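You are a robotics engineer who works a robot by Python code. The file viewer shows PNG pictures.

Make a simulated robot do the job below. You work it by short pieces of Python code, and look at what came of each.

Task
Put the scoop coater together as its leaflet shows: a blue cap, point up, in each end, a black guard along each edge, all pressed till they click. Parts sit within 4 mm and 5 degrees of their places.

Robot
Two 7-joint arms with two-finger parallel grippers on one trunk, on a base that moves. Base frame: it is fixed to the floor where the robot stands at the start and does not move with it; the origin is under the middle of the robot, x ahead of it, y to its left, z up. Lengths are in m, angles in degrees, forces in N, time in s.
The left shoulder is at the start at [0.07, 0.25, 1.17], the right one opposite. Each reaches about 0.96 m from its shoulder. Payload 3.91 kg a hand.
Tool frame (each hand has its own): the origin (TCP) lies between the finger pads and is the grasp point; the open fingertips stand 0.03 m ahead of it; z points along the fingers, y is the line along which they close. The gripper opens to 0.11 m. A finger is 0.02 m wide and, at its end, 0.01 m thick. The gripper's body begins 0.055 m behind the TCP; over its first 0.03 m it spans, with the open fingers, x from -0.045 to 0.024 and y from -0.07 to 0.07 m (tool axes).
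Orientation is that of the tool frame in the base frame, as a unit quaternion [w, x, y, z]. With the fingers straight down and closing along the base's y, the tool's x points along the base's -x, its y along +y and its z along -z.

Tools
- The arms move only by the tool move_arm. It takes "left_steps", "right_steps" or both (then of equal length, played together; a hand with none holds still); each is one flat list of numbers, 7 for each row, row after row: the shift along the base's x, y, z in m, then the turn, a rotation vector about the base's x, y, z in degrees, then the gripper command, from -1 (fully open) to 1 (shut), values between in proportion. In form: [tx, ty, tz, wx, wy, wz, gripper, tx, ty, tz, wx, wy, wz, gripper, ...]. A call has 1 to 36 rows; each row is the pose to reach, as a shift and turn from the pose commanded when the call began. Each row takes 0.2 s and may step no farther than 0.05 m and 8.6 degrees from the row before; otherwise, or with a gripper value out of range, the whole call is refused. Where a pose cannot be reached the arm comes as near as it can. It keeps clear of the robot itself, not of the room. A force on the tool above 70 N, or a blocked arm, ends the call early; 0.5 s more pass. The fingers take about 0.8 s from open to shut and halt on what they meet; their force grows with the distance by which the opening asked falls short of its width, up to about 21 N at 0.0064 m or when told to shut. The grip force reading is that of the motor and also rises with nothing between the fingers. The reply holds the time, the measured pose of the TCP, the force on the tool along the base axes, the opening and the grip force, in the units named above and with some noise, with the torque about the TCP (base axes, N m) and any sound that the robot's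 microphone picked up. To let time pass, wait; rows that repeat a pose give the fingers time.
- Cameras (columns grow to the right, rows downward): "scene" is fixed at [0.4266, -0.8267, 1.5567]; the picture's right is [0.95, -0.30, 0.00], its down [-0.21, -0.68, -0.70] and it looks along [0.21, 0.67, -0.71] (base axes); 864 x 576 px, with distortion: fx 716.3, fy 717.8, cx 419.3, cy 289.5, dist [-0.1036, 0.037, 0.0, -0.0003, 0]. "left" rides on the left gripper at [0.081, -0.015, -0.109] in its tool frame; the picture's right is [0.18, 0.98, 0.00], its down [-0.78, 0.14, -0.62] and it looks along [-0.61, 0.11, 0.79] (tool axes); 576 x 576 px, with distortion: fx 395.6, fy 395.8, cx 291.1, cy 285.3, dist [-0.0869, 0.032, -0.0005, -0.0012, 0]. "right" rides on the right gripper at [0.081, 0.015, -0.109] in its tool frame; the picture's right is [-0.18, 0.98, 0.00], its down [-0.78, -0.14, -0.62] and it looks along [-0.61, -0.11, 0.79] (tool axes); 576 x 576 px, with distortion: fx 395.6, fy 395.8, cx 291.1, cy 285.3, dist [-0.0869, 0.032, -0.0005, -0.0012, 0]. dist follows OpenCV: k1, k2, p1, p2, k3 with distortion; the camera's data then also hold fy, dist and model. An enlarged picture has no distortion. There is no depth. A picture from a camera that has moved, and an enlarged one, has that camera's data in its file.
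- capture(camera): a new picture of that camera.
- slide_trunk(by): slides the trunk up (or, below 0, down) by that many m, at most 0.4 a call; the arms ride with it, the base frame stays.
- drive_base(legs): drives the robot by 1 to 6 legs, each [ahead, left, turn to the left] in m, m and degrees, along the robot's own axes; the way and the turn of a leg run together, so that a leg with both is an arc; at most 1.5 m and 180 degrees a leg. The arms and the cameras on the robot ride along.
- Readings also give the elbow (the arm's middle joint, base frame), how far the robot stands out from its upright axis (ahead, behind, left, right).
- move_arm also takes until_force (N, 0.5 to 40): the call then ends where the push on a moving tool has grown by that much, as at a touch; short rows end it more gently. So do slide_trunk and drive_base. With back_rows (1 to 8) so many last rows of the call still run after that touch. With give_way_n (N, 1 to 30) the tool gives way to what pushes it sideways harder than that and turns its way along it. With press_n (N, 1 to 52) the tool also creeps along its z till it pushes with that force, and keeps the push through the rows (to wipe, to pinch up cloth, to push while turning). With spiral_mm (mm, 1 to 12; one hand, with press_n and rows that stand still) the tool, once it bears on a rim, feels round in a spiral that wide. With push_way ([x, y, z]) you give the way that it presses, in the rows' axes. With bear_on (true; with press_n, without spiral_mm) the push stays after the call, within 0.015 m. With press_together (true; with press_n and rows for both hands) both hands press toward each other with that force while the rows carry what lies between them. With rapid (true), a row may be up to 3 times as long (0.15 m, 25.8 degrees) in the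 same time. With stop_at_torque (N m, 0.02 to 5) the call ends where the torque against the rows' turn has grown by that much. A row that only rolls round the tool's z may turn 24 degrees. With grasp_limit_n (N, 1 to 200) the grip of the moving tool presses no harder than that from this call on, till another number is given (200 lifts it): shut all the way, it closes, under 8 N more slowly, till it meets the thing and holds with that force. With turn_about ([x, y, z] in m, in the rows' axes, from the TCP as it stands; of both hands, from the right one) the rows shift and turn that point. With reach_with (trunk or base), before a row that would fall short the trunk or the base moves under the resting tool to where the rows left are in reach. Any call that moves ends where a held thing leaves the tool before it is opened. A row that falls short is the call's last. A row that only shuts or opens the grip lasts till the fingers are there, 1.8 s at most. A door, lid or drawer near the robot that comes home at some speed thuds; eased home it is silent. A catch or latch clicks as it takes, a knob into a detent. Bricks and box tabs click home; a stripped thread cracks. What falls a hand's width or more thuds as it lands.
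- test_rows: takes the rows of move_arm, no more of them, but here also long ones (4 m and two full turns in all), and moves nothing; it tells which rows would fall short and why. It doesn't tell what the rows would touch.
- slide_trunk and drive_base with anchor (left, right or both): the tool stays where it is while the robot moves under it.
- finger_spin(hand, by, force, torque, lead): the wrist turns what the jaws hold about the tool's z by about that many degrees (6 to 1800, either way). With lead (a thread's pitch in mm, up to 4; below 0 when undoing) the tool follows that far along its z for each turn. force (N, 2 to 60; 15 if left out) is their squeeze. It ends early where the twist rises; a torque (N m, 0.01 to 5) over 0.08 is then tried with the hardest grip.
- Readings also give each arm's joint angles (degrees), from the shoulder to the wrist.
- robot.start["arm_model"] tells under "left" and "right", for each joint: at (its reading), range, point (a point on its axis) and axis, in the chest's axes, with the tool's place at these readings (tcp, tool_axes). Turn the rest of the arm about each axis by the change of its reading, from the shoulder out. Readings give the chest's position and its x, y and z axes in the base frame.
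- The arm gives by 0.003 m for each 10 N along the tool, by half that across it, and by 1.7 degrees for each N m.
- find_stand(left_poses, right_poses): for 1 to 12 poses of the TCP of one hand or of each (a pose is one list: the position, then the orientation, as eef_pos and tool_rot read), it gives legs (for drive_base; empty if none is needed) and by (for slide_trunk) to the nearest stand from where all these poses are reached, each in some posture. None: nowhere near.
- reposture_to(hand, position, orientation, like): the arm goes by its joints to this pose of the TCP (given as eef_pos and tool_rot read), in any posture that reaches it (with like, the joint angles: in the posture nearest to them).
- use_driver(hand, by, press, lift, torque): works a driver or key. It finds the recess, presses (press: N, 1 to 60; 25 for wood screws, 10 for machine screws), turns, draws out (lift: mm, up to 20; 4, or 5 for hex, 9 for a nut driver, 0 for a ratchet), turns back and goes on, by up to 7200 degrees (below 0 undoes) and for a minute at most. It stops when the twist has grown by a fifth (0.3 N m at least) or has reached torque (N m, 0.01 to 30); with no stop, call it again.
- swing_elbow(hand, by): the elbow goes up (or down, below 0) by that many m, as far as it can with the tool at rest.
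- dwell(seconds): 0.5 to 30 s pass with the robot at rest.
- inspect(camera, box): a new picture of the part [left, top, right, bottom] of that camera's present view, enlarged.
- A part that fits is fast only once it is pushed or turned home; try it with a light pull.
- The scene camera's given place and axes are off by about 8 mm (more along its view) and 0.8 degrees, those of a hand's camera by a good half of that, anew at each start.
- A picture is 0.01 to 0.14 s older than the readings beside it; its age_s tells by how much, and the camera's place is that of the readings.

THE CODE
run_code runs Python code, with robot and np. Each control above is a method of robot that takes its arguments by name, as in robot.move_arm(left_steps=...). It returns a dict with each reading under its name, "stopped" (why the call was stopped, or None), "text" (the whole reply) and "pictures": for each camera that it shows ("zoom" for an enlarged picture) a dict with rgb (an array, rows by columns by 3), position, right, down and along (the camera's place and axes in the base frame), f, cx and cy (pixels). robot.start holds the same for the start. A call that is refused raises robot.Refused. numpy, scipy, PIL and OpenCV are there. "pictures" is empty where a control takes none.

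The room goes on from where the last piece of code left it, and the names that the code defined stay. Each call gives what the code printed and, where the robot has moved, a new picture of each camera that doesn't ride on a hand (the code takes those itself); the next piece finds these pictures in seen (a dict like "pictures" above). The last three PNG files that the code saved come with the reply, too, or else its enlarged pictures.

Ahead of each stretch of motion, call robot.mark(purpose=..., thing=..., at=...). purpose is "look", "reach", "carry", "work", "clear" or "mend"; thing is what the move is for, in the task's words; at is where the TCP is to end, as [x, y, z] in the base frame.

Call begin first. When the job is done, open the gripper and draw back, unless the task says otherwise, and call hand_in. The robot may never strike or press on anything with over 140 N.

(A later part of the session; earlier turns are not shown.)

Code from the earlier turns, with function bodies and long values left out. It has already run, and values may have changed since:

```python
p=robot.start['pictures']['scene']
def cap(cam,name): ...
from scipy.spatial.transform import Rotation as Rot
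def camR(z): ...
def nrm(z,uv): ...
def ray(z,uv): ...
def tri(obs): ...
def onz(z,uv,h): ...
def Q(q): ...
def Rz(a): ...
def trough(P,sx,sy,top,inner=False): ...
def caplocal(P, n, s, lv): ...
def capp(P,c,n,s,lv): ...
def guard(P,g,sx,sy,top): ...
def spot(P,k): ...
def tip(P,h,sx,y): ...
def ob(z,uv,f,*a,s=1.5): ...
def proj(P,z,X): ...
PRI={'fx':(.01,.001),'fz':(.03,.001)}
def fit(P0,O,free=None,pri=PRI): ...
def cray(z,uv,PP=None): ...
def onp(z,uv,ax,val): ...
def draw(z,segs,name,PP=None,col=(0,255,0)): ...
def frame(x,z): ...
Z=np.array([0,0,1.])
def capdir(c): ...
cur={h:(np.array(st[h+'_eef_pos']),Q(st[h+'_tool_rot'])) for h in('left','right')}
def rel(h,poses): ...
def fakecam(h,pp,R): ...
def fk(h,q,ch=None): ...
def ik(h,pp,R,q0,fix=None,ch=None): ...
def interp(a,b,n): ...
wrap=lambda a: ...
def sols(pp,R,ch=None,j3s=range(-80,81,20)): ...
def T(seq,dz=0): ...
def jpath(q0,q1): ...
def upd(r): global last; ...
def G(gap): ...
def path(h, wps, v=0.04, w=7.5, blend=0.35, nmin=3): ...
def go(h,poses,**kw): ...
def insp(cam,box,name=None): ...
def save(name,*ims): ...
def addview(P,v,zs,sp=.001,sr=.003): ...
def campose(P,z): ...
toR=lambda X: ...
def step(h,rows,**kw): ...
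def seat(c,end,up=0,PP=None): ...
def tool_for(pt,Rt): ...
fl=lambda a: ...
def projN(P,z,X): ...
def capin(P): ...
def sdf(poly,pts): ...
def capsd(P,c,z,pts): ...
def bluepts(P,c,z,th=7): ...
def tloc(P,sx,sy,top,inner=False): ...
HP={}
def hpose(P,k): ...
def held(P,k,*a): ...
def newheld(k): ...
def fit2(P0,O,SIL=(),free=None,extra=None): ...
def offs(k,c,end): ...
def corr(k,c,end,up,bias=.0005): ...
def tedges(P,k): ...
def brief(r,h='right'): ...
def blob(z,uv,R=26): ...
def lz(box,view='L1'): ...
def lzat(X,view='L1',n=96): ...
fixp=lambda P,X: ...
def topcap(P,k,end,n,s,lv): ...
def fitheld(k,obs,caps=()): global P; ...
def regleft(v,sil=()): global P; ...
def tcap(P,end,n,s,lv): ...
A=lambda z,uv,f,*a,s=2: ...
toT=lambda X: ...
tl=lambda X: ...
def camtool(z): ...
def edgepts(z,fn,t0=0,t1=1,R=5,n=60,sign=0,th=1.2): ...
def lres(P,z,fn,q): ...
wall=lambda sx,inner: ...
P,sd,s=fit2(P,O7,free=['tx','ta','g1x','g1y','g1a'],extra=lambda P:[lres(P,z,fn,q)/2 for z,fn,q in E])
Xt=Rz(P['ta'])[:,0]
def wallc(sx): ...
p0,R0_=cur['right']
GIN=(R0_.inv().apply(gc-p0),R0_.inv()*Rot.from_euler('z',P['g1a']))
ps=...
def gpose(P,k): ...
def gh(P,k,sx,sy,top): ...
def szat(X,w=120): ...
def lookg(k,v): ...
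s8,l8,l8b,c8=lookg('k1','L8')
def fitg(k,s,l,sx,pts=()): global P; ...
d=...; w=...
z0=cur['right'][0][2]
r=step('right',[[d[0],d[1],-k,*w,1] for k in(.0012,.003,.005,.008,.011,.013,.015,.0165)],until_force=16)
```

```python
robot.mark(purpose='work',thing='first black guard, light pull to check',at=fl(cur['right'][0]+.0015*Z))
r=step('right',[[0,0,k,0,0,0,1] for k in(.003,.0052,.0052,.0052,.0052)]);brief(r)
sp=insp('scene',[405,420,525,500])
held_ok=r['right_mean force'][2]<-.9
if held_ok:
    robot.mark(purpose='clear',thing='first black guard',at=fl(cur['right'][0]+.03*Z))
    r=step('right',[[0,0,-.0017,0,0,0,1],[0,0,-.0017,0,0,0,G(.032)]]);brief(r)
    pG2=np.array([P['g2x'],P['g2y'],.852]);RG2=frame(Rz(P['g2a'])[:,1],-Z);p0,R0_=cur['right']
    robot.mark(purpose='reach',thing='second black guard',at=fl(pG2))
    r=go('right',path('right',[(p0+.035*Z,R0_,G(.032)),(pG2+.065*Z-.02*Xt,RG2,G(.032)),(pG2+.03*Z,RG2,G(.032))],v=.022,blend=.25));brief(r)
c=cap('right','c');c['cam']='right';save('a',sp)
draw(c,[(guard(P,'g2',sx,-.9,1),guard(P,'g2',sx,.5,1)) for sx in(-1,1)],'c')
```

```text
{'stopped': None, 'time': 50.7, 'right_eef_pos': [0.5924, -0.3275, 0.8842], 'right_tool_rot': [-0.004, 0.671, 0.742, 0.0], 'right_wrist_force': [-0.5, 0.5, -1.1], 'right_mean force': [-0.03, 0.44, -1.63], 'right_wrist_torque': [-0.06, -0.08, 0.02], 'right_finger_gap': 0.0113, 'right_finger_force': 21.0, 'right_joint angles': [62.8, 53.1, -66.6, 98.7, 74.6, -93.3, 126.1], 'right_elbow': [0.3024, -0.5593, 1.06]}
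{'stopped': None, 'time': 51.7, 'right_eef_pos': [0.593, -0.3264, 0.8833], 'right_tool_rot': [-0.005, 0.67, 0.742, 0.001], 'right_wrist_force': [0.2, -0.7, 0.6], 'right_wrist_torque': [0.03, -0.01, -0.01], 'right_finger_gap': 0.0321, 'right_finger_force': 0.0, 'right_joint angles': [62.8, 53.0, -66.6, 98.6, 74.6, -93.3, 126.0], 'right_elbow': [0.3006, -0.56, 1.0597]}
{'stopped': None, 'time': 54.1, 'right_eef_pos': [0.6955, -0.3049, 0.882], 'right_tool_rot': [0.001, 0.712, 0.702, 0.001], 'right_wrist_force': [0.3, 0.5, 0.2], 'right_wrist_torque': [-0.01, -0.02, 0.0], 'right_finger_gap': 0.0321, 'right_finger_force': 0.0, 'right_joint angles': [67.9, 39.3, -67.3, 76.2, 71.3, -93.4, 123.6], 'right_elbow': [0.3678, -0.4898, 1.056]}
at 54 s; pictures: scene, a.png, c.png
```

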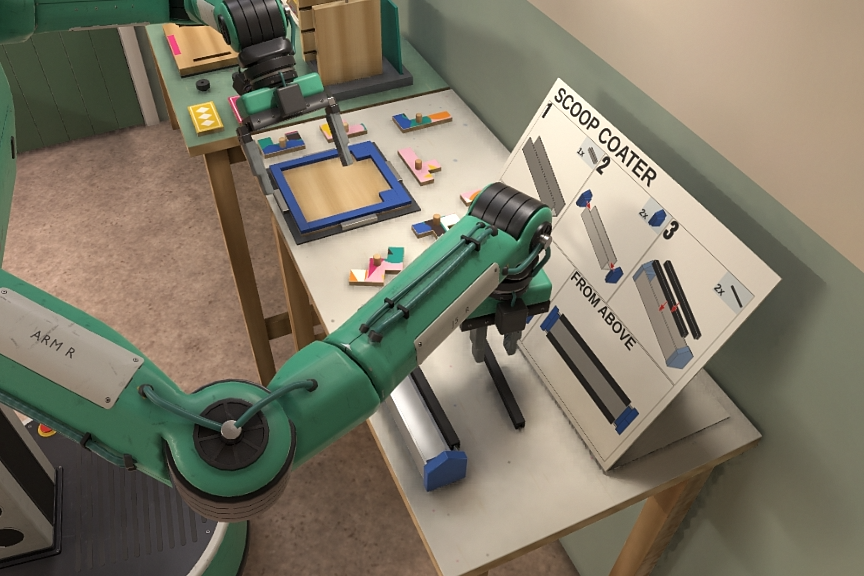

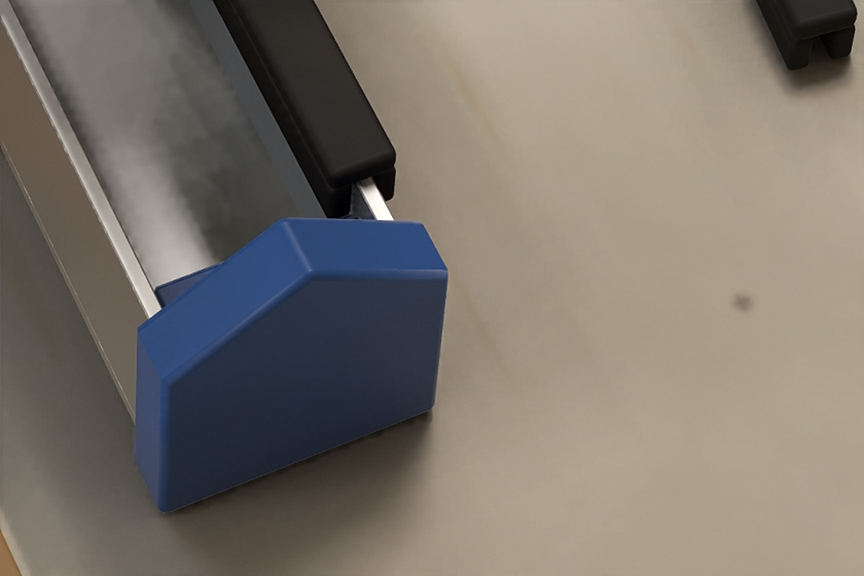

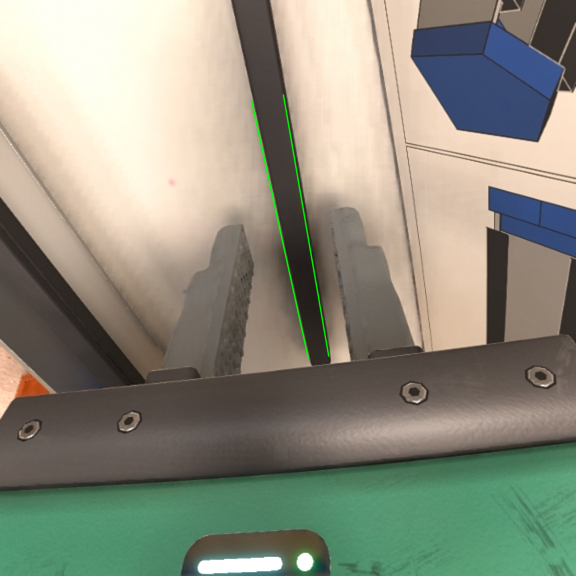

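```python
e=pG2-cur['right'][0];g=G(.032)
r=step('right',[[*(e*[a,a,b]),0,0,0,g] for a,b in((.3,.2),(.7,.55),(1,.85),(1,1))],until_force=6);brief(r)
if r['stopped'] is None:
    r=step('right',[[0,0,0,0,0,0,1]]);brief(r)
regleft('L10')
s10=insp('scene',[405,410,525,490]);s10b=szat(guard(P,'g2',0,-.8,0));l10=lzat(guard(P,'g2',0,.6,0),'L10');l10b=lzat(trough(P,0,-.3,1),'L10')
print([(a,proj(P,s10b,guard(P,'g2',*a)).round(1)) for a in[(1,-1,1),(-1,-1,0),(1,-1,0)]],[(a,proj(P,l10,guard(P,'g2',*a)).round(1)) for a in[(-1,1,0),(1,1,0),(1,1,1)]])
print(proj(P,s10,tcap(P,-1,'pt',1,1)),proj(P,l10b,trough(P,-1,-1,1)))
save('a',s10b);save('b',l10,l10b);save('c',s10)
```

```text
{'stopped': None, 'time': 55.7, 'right_eef_pos': [0.6986, -0.3034, 0.8515], 'right_tool_rot': [0.001, 0.712, 0.702, 0.0], 'right_wrist_force': [-0.1, 0.3, -1.0], 'right_wrist_torque': [0.03, 0.0, 0.03], 'right_finger_gap': 0.0321, 'right_finger_force': 0.1, 'right_joint angles': [65.8, 38.4, -67.7, 74.3, 69.9, -90.9, 122.7], 'right_elbow': [0.3692, -0.4869, 1.0463]}
{'stopped': None, 'time': 56.7, 'right_eef_pos': [0.6989, -0.3031, 0.8513], 'right_tool_rot': [0.001, 0.712, 0.702, 0.0], 'right_wrist_force': [0.2, 0.2, 0.3], 'right_mean force': [0.07, 0.41, 0.2], 'right_wrist_torque': [0.01, -0.01, -0.02], 'right_finger_gap': 0.0113, 'right_finger_force': 21.0, 'right_joint angles': [65.8, 38.3, -67.6, 74.2, 70.0, -90.9, 122.6], 'right_elbow': [0.3676, -0.4832, 1.0464]}
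shift [8 4]
s1 [10.3  6. ] 1.04 True | s3 [12.8  4.3] 0.96 True | s4 [9.1 3.8] 1.0 True | s5 [15.   4.2] 1.12 True | s7 [14.5  5. ] 0.51 False | s8 [ 4.1 17.7] 1.02 False | 
 [-0.   0.  -0.  -0.3  0.3  0.1 -0.3  0.1]
[((1, -1, 1), array([511.7, 327.3])), ((-1, -1, 0), array([441.1, 386.5])), ((1, -1, 0), array([503.5, 370.1]))] [((-1, 1, 0), array([402.7, 197.8])), ((1, 1, 0), array([455.2, 217. ])), ((1, 1, 1), array([453.7, 282.3]))]
[277.2099 285.7976] [158.5455 382.7468]
at 57 s; pictures: scene, a.png, b.png, c.png
```

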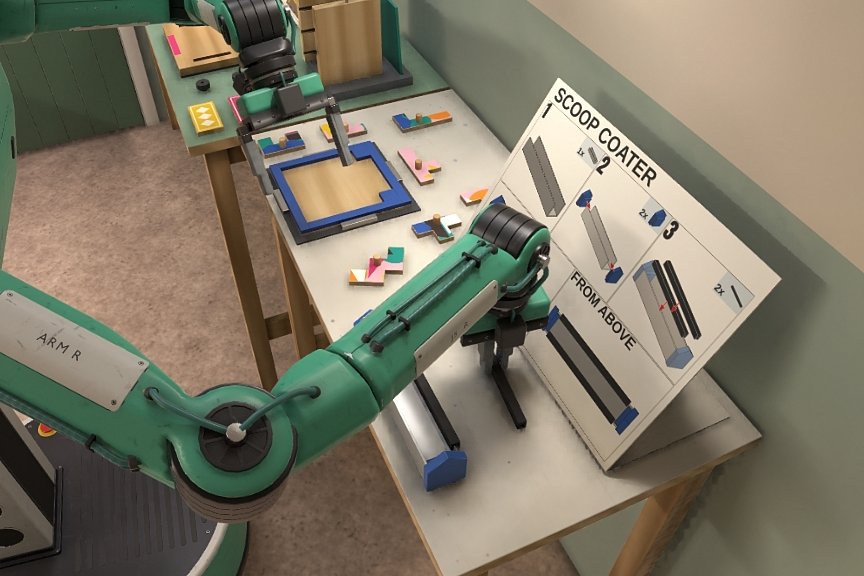

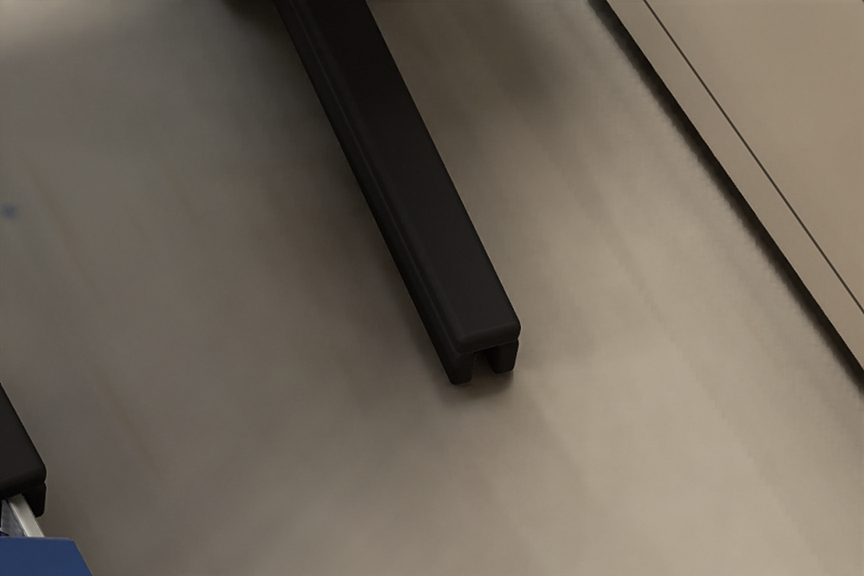

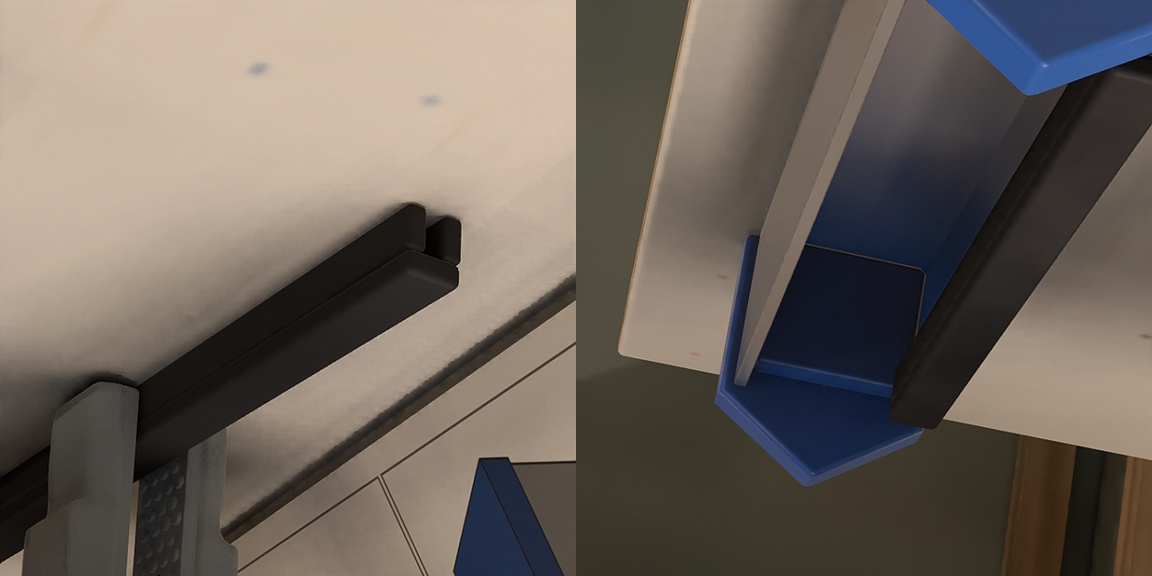

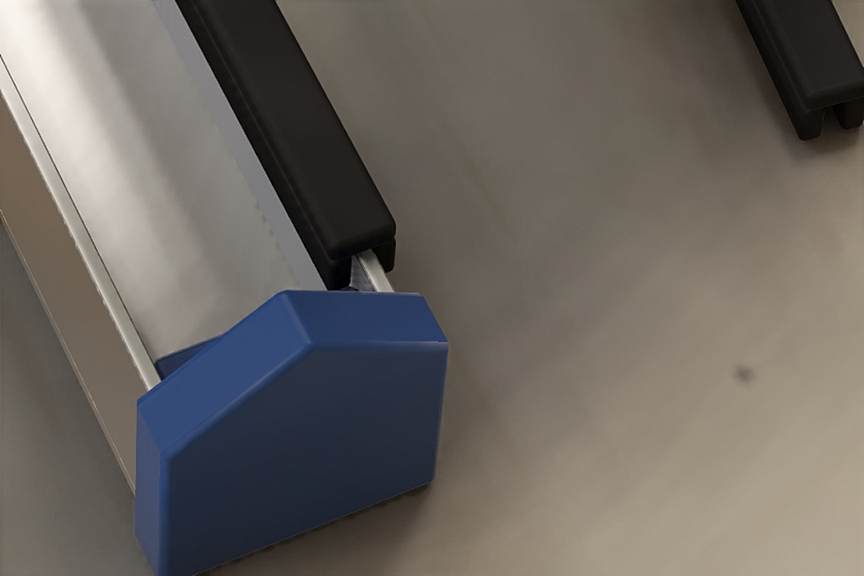

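```python
E=[]
for z,sx,i,t0,t1 in[(s10,-1,0,.05,.4),(s10,-1,1,.05,.4),(l10b,-1,0,.02,.75),(l10b,-1,1,.02,.75)]:
    fn=wall(sx,i);q=edgepts(z,fn,t0,t1,5);e=lres(P,z,fn,q);print(z['cam'],sx,i,len(q),np.median(e).round(2),e.std().round(2));E.append((z,fn,q))
O10=[A(s10b,(523,328),guard,'g2',1,-1,1),A(s10b,(451,387),guard,'g2',-1,-1,0),A(s10b,(514,370),guard,'g2',1,-1,0),A(l10,(409,200),guard,'g2',-1,1,0),A(l10,(462,219),guard,'g2',1,1,0),A(l10,(460,285),guard,'g2',1,1,1),
A(s10,(281,290),tcap,-1,'pt',1,1),A(s10,(419,293),tcap,-1,'sh',1,1),A(s10,(137,400),tcap,-1,'sh',-1,1),A(s10,(433,484),tcap,-1,'ba',1,0)]
P,sd,s=fit2(P,O10,free=['tx','ty','ta','g2x','g2y','g2a'],extra=lambda P:[lres(P,z,fn,q)/2 for z,fn,q in E])
print(s.fun[:20].round(1),[np.median(lres(P,z,fn,q)).round(2) for z,fn,q in E]);print({k:round(float(P[k]),4) for k in['tx','ty','ta','g2x','g2y','g2a']})
Xt=Rz(P['ta'])[:,0];Yt=Rz(P['ta'])[:,1]
gc=np.array([P['g2x'],P['g2y'],P['h']]);d=wallc(-1)+.0045*Z-gc;dR=Rot.from_euler('z',P['ta']-P['g2a']);print(d,gc-cur['right'][0])
p0,R0_=cur['right'];GIN=(R0_.inv().apply(gc-p0),R0_.inv()*Rot.from_euler('z',P['g2a']))
ps=path('right',[(p0+.01*Z,R0_,1),(p0+.068*Z-.045*Xt-.015*Yt,dR**.6*R0_,1),(p0+d+.026*Z+.004*Xt,dR*R0_,1),(p0+d,dR*R0_,1)],v=.018,blend=.25)
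for a,R,g in ps: print(toT(a-p0+gc))
robot.mark(purpose='carry',thing='second black guard, onto the near edge',at=fl(p0+d-.012*Z))
r=go('right',ps);brief(r)
s11,l11,l11b,c11=lookg('k3','L11')
```

```text
scene -1 0 37 0.75 0.15
scene -1 1 42 1.0 0.67
left -1 0 58 0.12 1.12
left -1 1 60 0.25 0.32
[-0.5 -0.6  0.2 -0.5 -0.1 -0.2 -0.1  0.8 -0.4  0.9 -0.1  0.4 -0.5  0.2 -1.8  0.2 -0.1  0.4  1.3 -0.6] [np.float64(0.41), np.float64(0.56), np.float64(-0.36), np.float64(-0.38)]
{'tx': 0.5721, 'ty': -0.3288, 'ta': 0.1042, 'g2x': 0.6993, 'g2y': -0.3047, 'g2a': -0.0126}
[-0.1476 -0.0263  0.0442] [ 0.0004 -0.0016 -0.0318]
[0.1287 0.0107 0.0067]
[0.1226 0.0086 0.0181]
[0.1125 0.0053 0.0314]
[0.1022 0.0019 0.0446]
[ 0.092  -0.0016  0.0578]
[ 0.0793 -0.0035  0.0665]
[ 0.0631 -0.0033  0.0685]
[ 0.046  -0.0026  0.0688]
[ 0.0289 -0.0019  0.0692]
[ 0.0119 -0.0012  0.0696]
[-0.005  -0.0005  0.0697]
[-0.0161 -0.0001  0.063 ]
[-0.0194 -0.      0.051 ]
[-0.0205 -0.      0.0442]
{'stopped': None, 'time': 59.9, 'right_eef_pos': [0.5505, -0.3304, 0.8953], 'right_tool_rot': [0.0, 0.671, 0.742, 0.002], 'right_wrist_force': [0.4, 0.5, -0.3], 'right_wrist_torque': [-0.02, -0.02, 0.02], 'right_finger_gap': 0.0113, 'right_finger_force': 21.0, 'right_joint angles': [61.3, 58.1, -65.7, 107.0, 75.7, -93.3, 129.4], 'right_elbow': [0.2735, -0.5785, 1.0696]}
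shift [10  2]
s1 [11.6  5.2] 1.03 True | s3 [14.   4.2] 1.01 True | s4 [11.5  2.6] 1.0 True | s5 [15.8  4.6] 1.12 True | s7 [ 2.8 13.4] 1.88 False | s8 [17.5 11.2] 13.26 False | 
 [ 0.1 -0.   0.1 -0.3  0.1  0.2 -0.3  0.1]
scene [((-1, -1, 1), array([447.8, 355.8])), ((1, -1, 1), array([516.4, 329.9])), ((-1, -1, 0), array([447.8, 400. ])), ((1, -1, 0), array([515.6, 374.3]))]
left [((-1, 1, 0), array([310. , 187.6])), ((1, 1, 0), array([382.3, 205.4])), ((1, 1, 1), array([370.4, 279.9]))] [((-1, -1, 1), array([243.8, 410.4])), ((1, -1, 1), array([293.5, 420.1])), ((-1, -1, 0), array([253.4, 357.8]))]
at 60 s; pictures: scene, c.png, a.png, b.png
```

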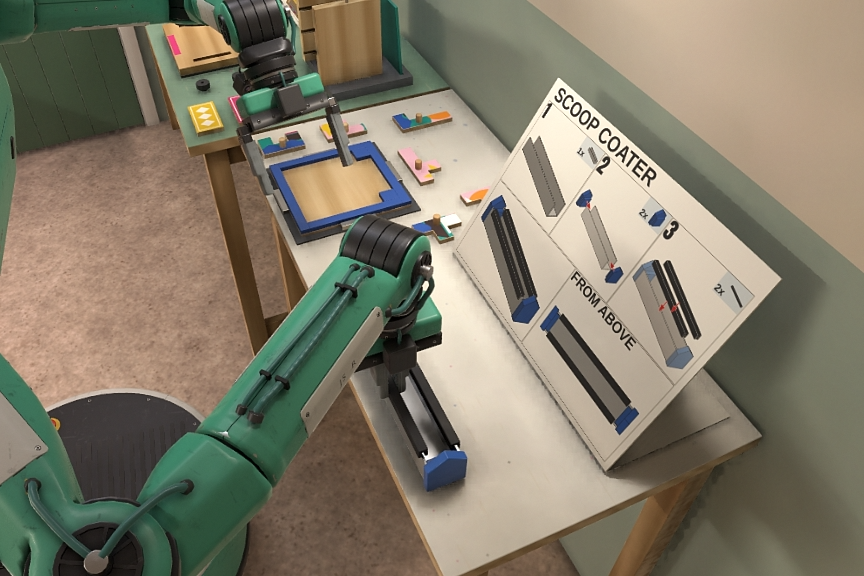

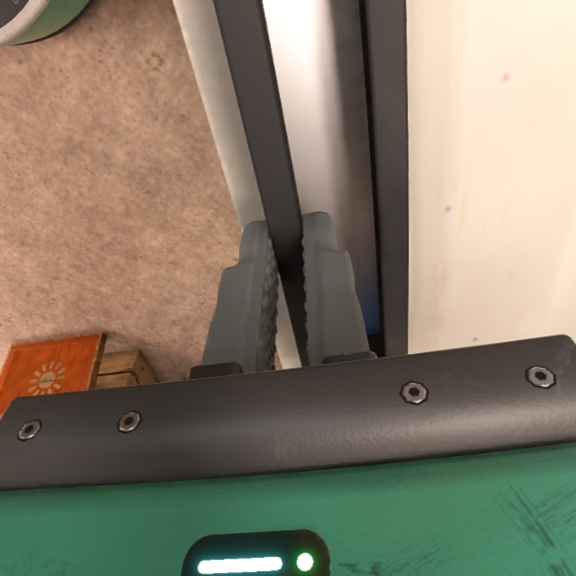

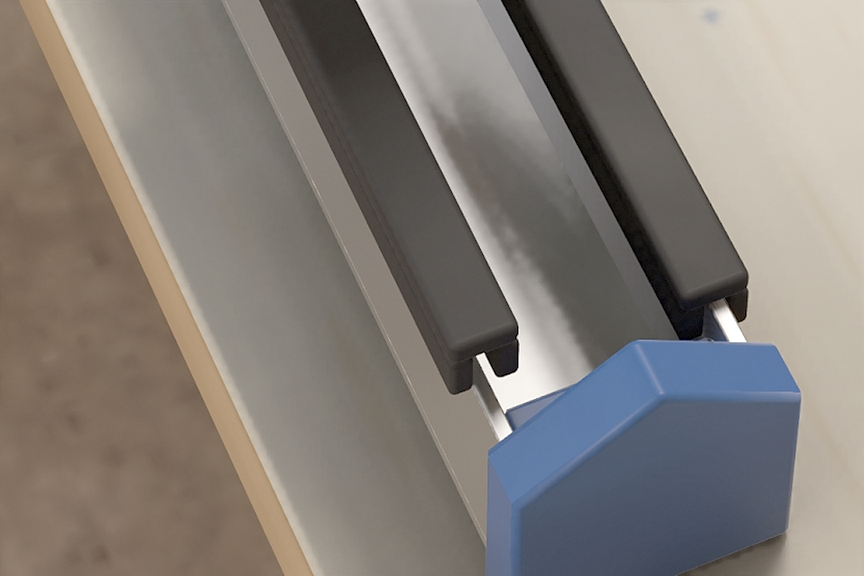

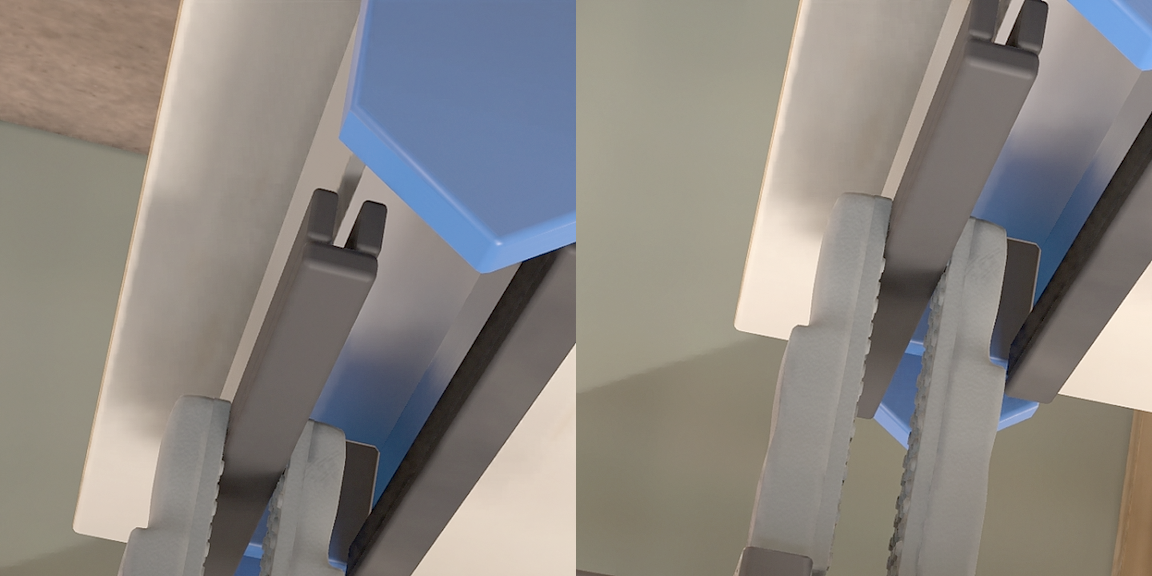

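```python
d,w=fitg('k3',s11,l11,-1,[(s11,(519,326),(1,-1,1)),(s11,(450,396),(-1,-1,0)),(s11,(518,371),(1,-1,0)),(l11,(316,186),(-1,1,0)),(l11,(388,204),(1,1,0)),(l11,(376,279),(1,1,1)),(l11b,(297,419),(1,-1,1))])
print('trough check',proj(P,s11,tcap(P,-1,'pt',1,1)),proj(P,s11,tcap(P,-1,'sh',-1,1)))
if np.abs(d[:2]).max()<.003 and np.abs(w).max()<1:
    robot.mark(purpose='work',thing='second black guard, pressed on till it clicks',at=fl(cur['right'][0]+d-.008*Z))
    z0=cur['right'][0][2];tot=-d[2]+.0125
    r=step('right',[[d[0],d[1],-k*tot/.0165,*w,1] for k in(.0012,.003,.005,.008,.011,.013,.015,.0165)],until_force=16);brief(r);print(cur['right'][0][2]-z0)
    s12,l12,l12b,c12=lookg('k4','L12')
```

```text
scene (1, 1) 56 4.5 0.0
scene (-1, 0) 60 4.0 0.05
left (1, 1) 59 3.5 0.51
left (-1, 0) 60 3.25 0.27
[np.float64(0.18), np.float64(0.04), np.float64(-0.19), np.float64(-0.13)] [ 0.1 -0.1  0.4  0.   0.2 -0.4 -0.7 -0.  -0.5 -0.1 -0.4 -0.4  0.1  0.2] 1.315685520226095e-05
ends mm [array([  -0.14, -100.03,    3.69]), array([ 0.03, -0.18,  4.09]), array([ 0.19, 99.67,  4.49])]
[-0.0162  0.3077 -4.0894] [-0.2374  0.0565  0.095 ]
trough check [631.4207 340.4967] [487.4937 451.4556]
{'stopped': None, 'time': 61.7, 'right_eef_pos': [0.551, -0.3302, 0.8836], 'right_tool_rot': [0.002, 0.67, 0.742, 0.001], 'right_wrist_force': [-1.8, -2.6, 9.7], 'right_wrist_torque': [0.08, 0.16, 0.07], 'right_finger_gap': 0.0113, 'right_finger_force': 21.0, 'right_joint angles': [60.2, 57.7, -66.1, 106.5, 74.3, -92.3, 129.3], 'right_elbow': [0.2746, -0.5759, 1.0643], 'heard': 'snap'}
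-0.011699999999999933
shift [10  3]
s1 [12.7  5.7] 1.03 True | s3 [14.5  3.6] 1.03 True | s4 [11.6  3.2] 1.0 True | s5 [16.4  3.6] 1.14 True | s7 [ 8.3 15.2] 2.77 False | s8 [20.7  4.8] 7.41 False | 
 [-0.1 -0.1  0.1 -0.1  0.2  0.1 -0.3  0. ]
scene [((-1, -1, 1), array([447.4, 355.3])), ((1, -1, 1), array([515.2, 329.4])), ((-1, -1, 0), array([447.6, 399. ])), ((1, -1, 0), array([514.6, 373.2]))]
left [((-1, 1, 0), array([312.5, 181.6])), ((1, 1, 0), array([383.7, 199.7])), ((1, 1, 1), array([372. , 272.3]))] [((-1, -1, 1), array([244.3, 413.4])), ((1, -1, 1), array([293.6, 423.2])), ((-1, -1, 0), array([253.8, 361.5]))]
at 62 s; pictures: scene, c.png, a.png, b.png
```

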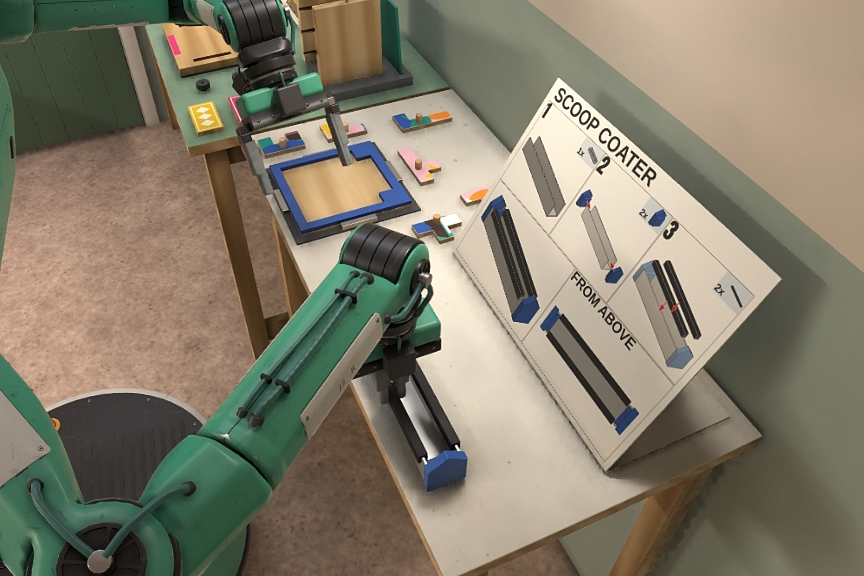

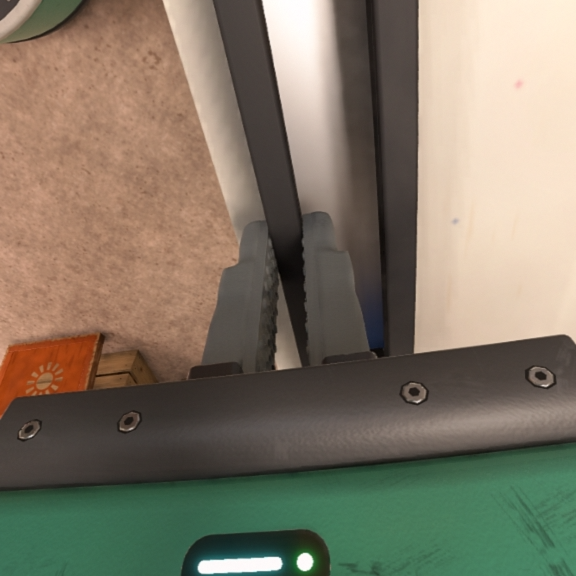

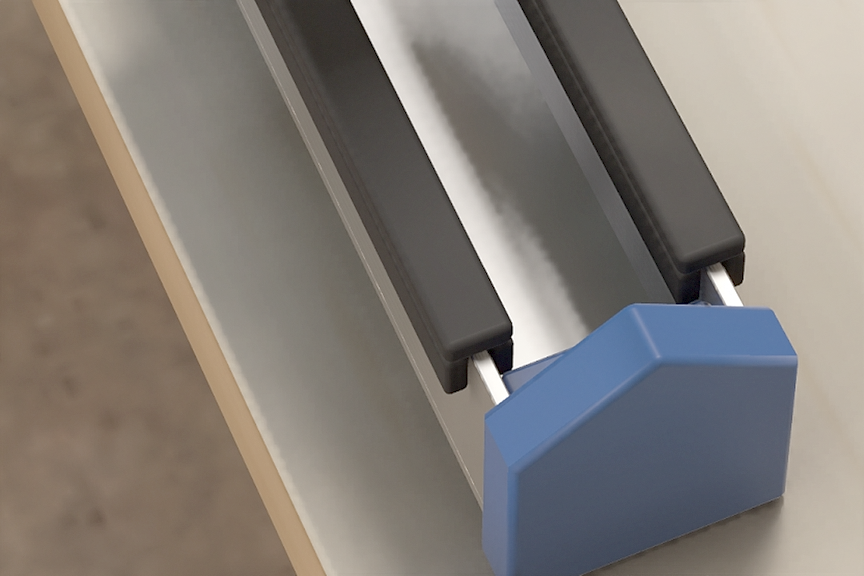

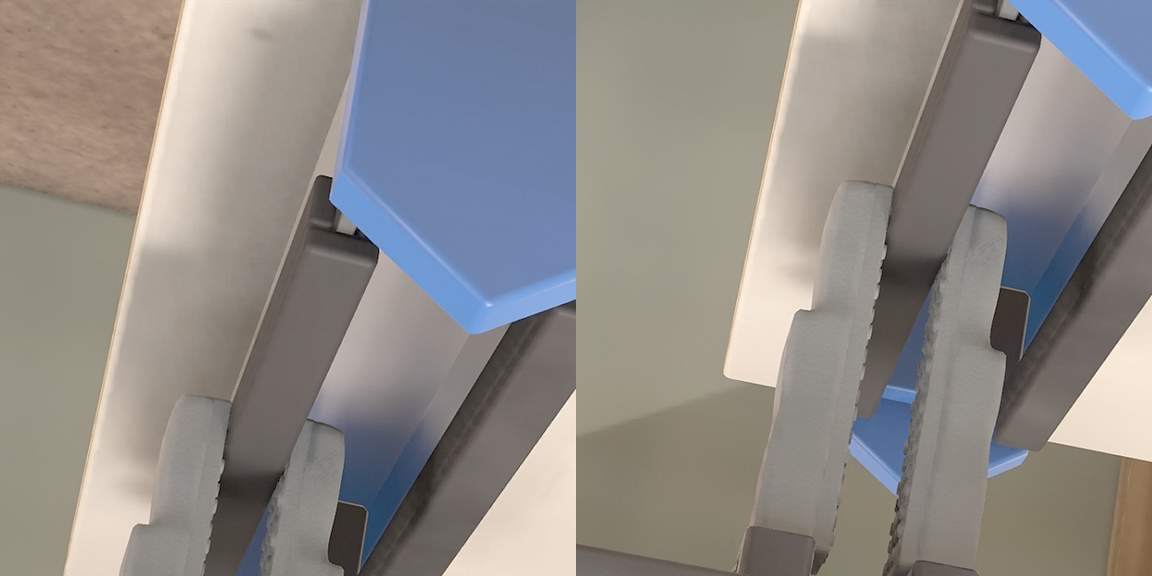

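```python
robot.mark(purpose='work',thing='second black guard, light pull to check',at=fl(cur['right'][0]+.0015*Z))
r=step('right',[[0,0,k,0,0,0,1] for k in(.003,.0054,.0054,.0054,.0054)]);brief(r)
if r['right_mean force'][2]<-.9:
    pe=cur['right'][0]+np.array([-.05,0,.17])
    robot.mark(purpose='clear',thing='scoop coater',at=fl(pe))
    r=step('right',[[0,0,-.0018,0,0,0,1],[0,0,-.0018,0,0,0,G(.028)]]);brief(r)
    p0,R0_=cur['right'];ps=path('right',[(p0+.05*Z,R0_,G(.028)),(pe,R0_,-1)],v=.025)
    print(robot.test_rows(right_steps=rel('right',ps))['text'])
    r=go('right',ps);brief(r)
c=cap('right','c');c['cam']='right';regleft('L13');l13=lz([195,145,325,275],'L13');s13=insp('scene',[395,420,515,500]);save('a',s13,l13)
```

```text
{'stopped': None, 'time': 62.8, 'right_eef_pos': [0.551, -0.3306, 0.8836], 'right_tool_rot': [0.002, 0.67, 0.742, 0.001], 'right_wrist_force': [-0.1, 0.9, -1.6], 'right_mean force': [-0.34, 0.86, -2.15], 'right_wrist_torque': [0.1, 0.02, 0.01], 'right_finger_gap': 0.0113, 'right_finger_force': 21.6, 'right_joint angles': [60.2, 57.8, -66.0, 106.7, 74.3, -92.4, 129.5], 'right_elbow': [0.2718, -0.5792, 1.0639]}
{'stopped': None, 'time': 63.5, 'right_eef_pos': [0.5503, -0.3297, 0.883], 'right_tool_rot': [0.001, 0.668, 0.745, 0.001], 'right_wrist_force': [-1.1, -0.6, 0.2], 'right_wrist_torque': [0.03, -0.01, 0.0], 'right_finger_gap': 0.0284, 'right_finger_force': 0.0, 'right_joint angles': [60.2, 57.8, -66.1, 106.8, 74.4, -92.4, 129.0], 'right_elbow': [0.2709, -0.5776, 1.0645]}
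every row is in reach
{'stopped': None, 'time': 66.2, 'right_eef_pos': [0.5033, -0.3315, 1.0519], 'right_tool_rot': [0.0, 0.67, 0.743, 0.0], 'right_wrist_force': [0.4, 0.4, 1.2], 'right_wrist_torque': [0.0, -0.03, 0.01], 'right_finger_gap': 0.1097, 'right_finger_force': 0.0, 'right_joint angles': [76.5, 62.7, -61.9, 116.2, 91.3, -107.0, 136.3], 'right_elbow': [0.2651, -0.5947, 1.1357]}
shift [10  2]
s1 [11.5  5.4] 1.05 True | s3 [13.9  4.4] 0.99 True | s4 [11.1  2.7] 1.01 True | s5 [15.8  4.7] 1.12 True | s7 [ 0.5 15.5] 0.34 False | s8 [32.3 -2.5] 3.22 False | 
 [ 0.  -0.   0.1 -0.3  0.1  0.2 -0.4  0.1]
at 66 s; pictures: scene, c.png, a.png
```

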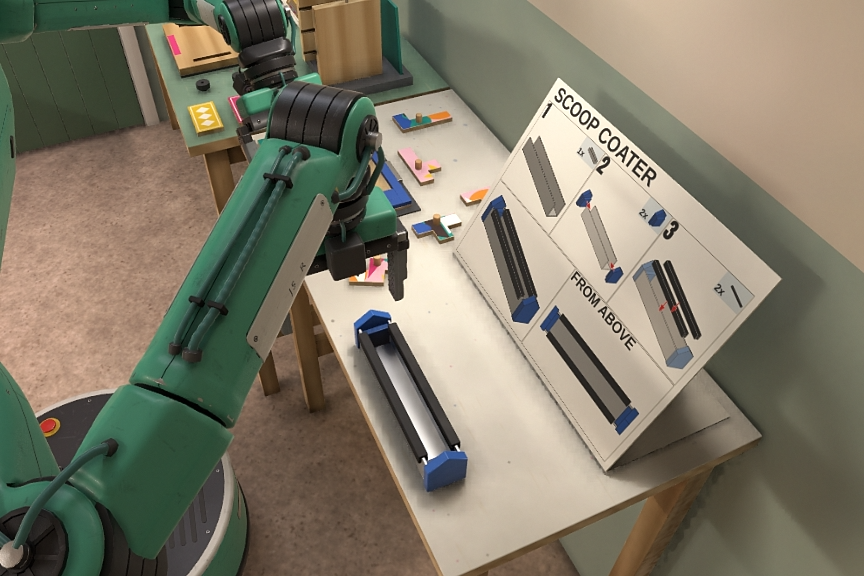

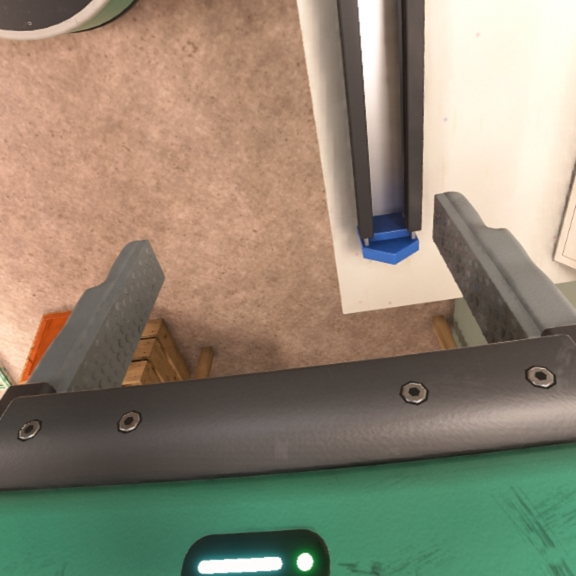

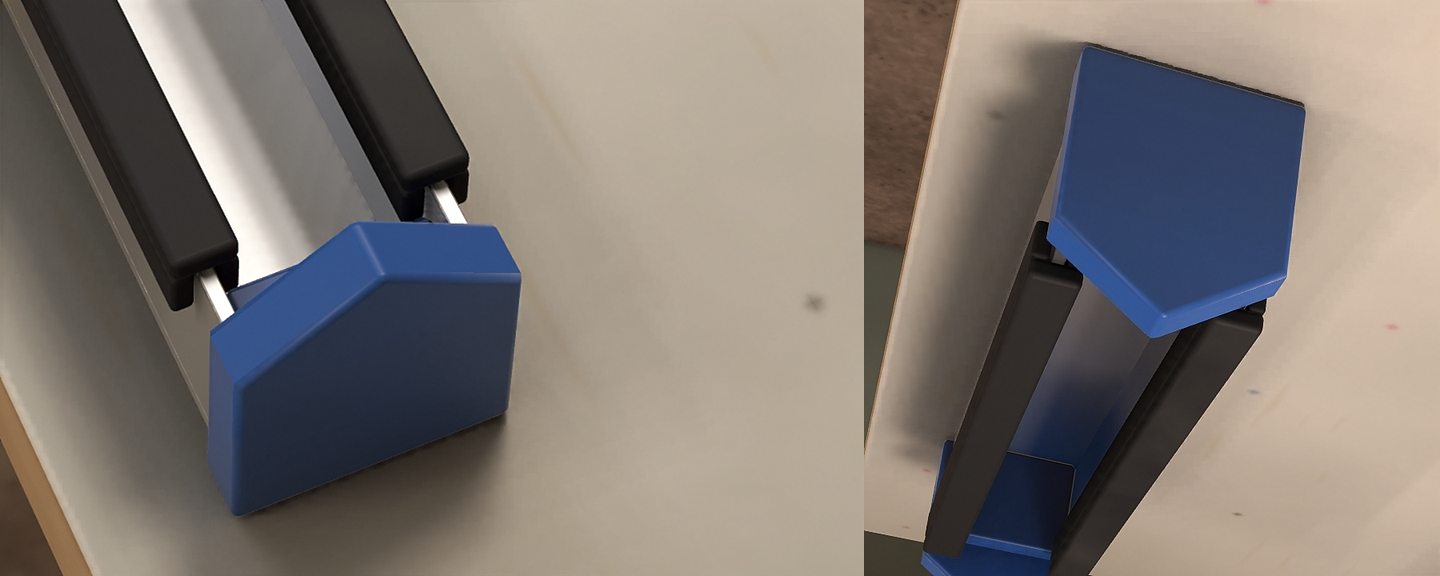

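```python
sE=insp('scene',[320,290,440,370]);rE=insp('right',[342,190,438,286]);sL=insp('scene',[480,295,705,445])
br=lambda z:(255*(z['rgb']/255.)**.7).astype(np.uint8)
save('a',br(sE));save('b',br(rE));save('c',sL)
for sx in(-1,1):
    print(sx,'nominal guard end top centre',[proj(P,z,wallc(sx)+e*.1*Yt+.005*Z).round(0) for z,e in((sE,1),(s13,-1),(rE,-1))],'wall end',[proj(P,z,wallc(sx)+e*.11*Yt).round(0) for z,e in((sE,1),(rE,-1))])
```

```text
-1 nominal guard end top centre [array([302., 305.]), array([206., 257.]), array([149., 308.])] wall end [array([285., 284.]), array([148., 347.])]
1 nominal guard end top centre [array([512., 237.]), array([439., 168.]), array([435., 265.])] wall end [array([493., 218.]), array([425., 306.])]
at 66 s; pictures: a.png, b.png, c.png
```

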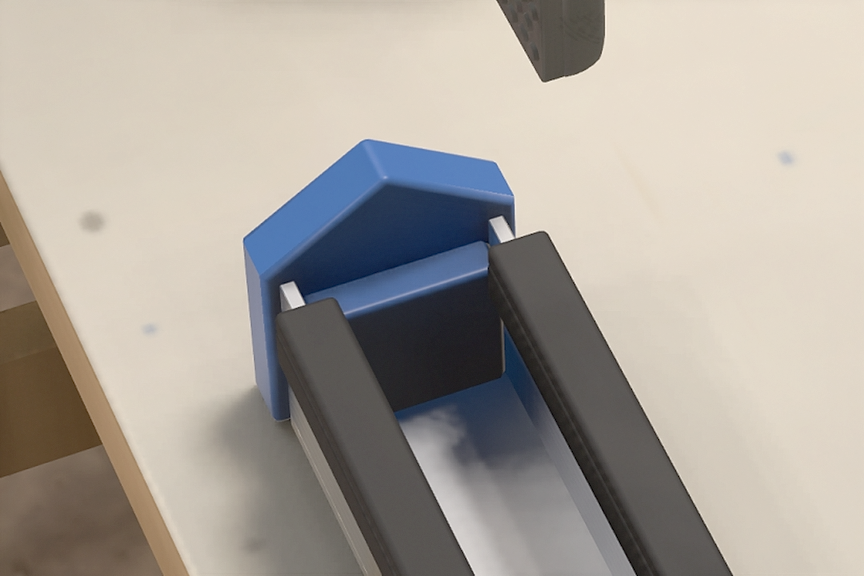

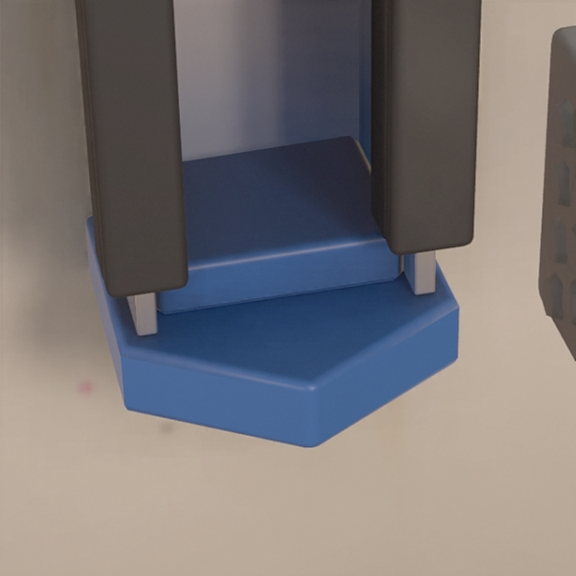

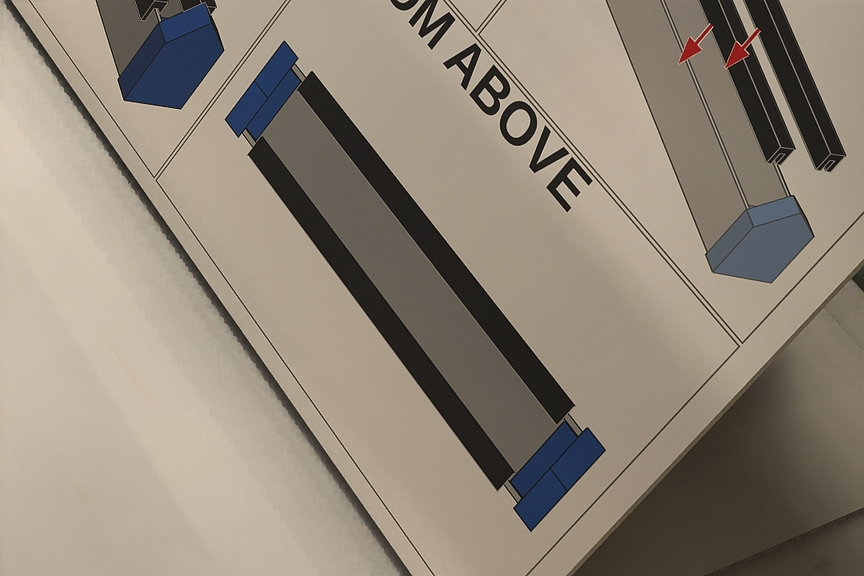

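Request:
hand_in()

```text
Handed in.
```

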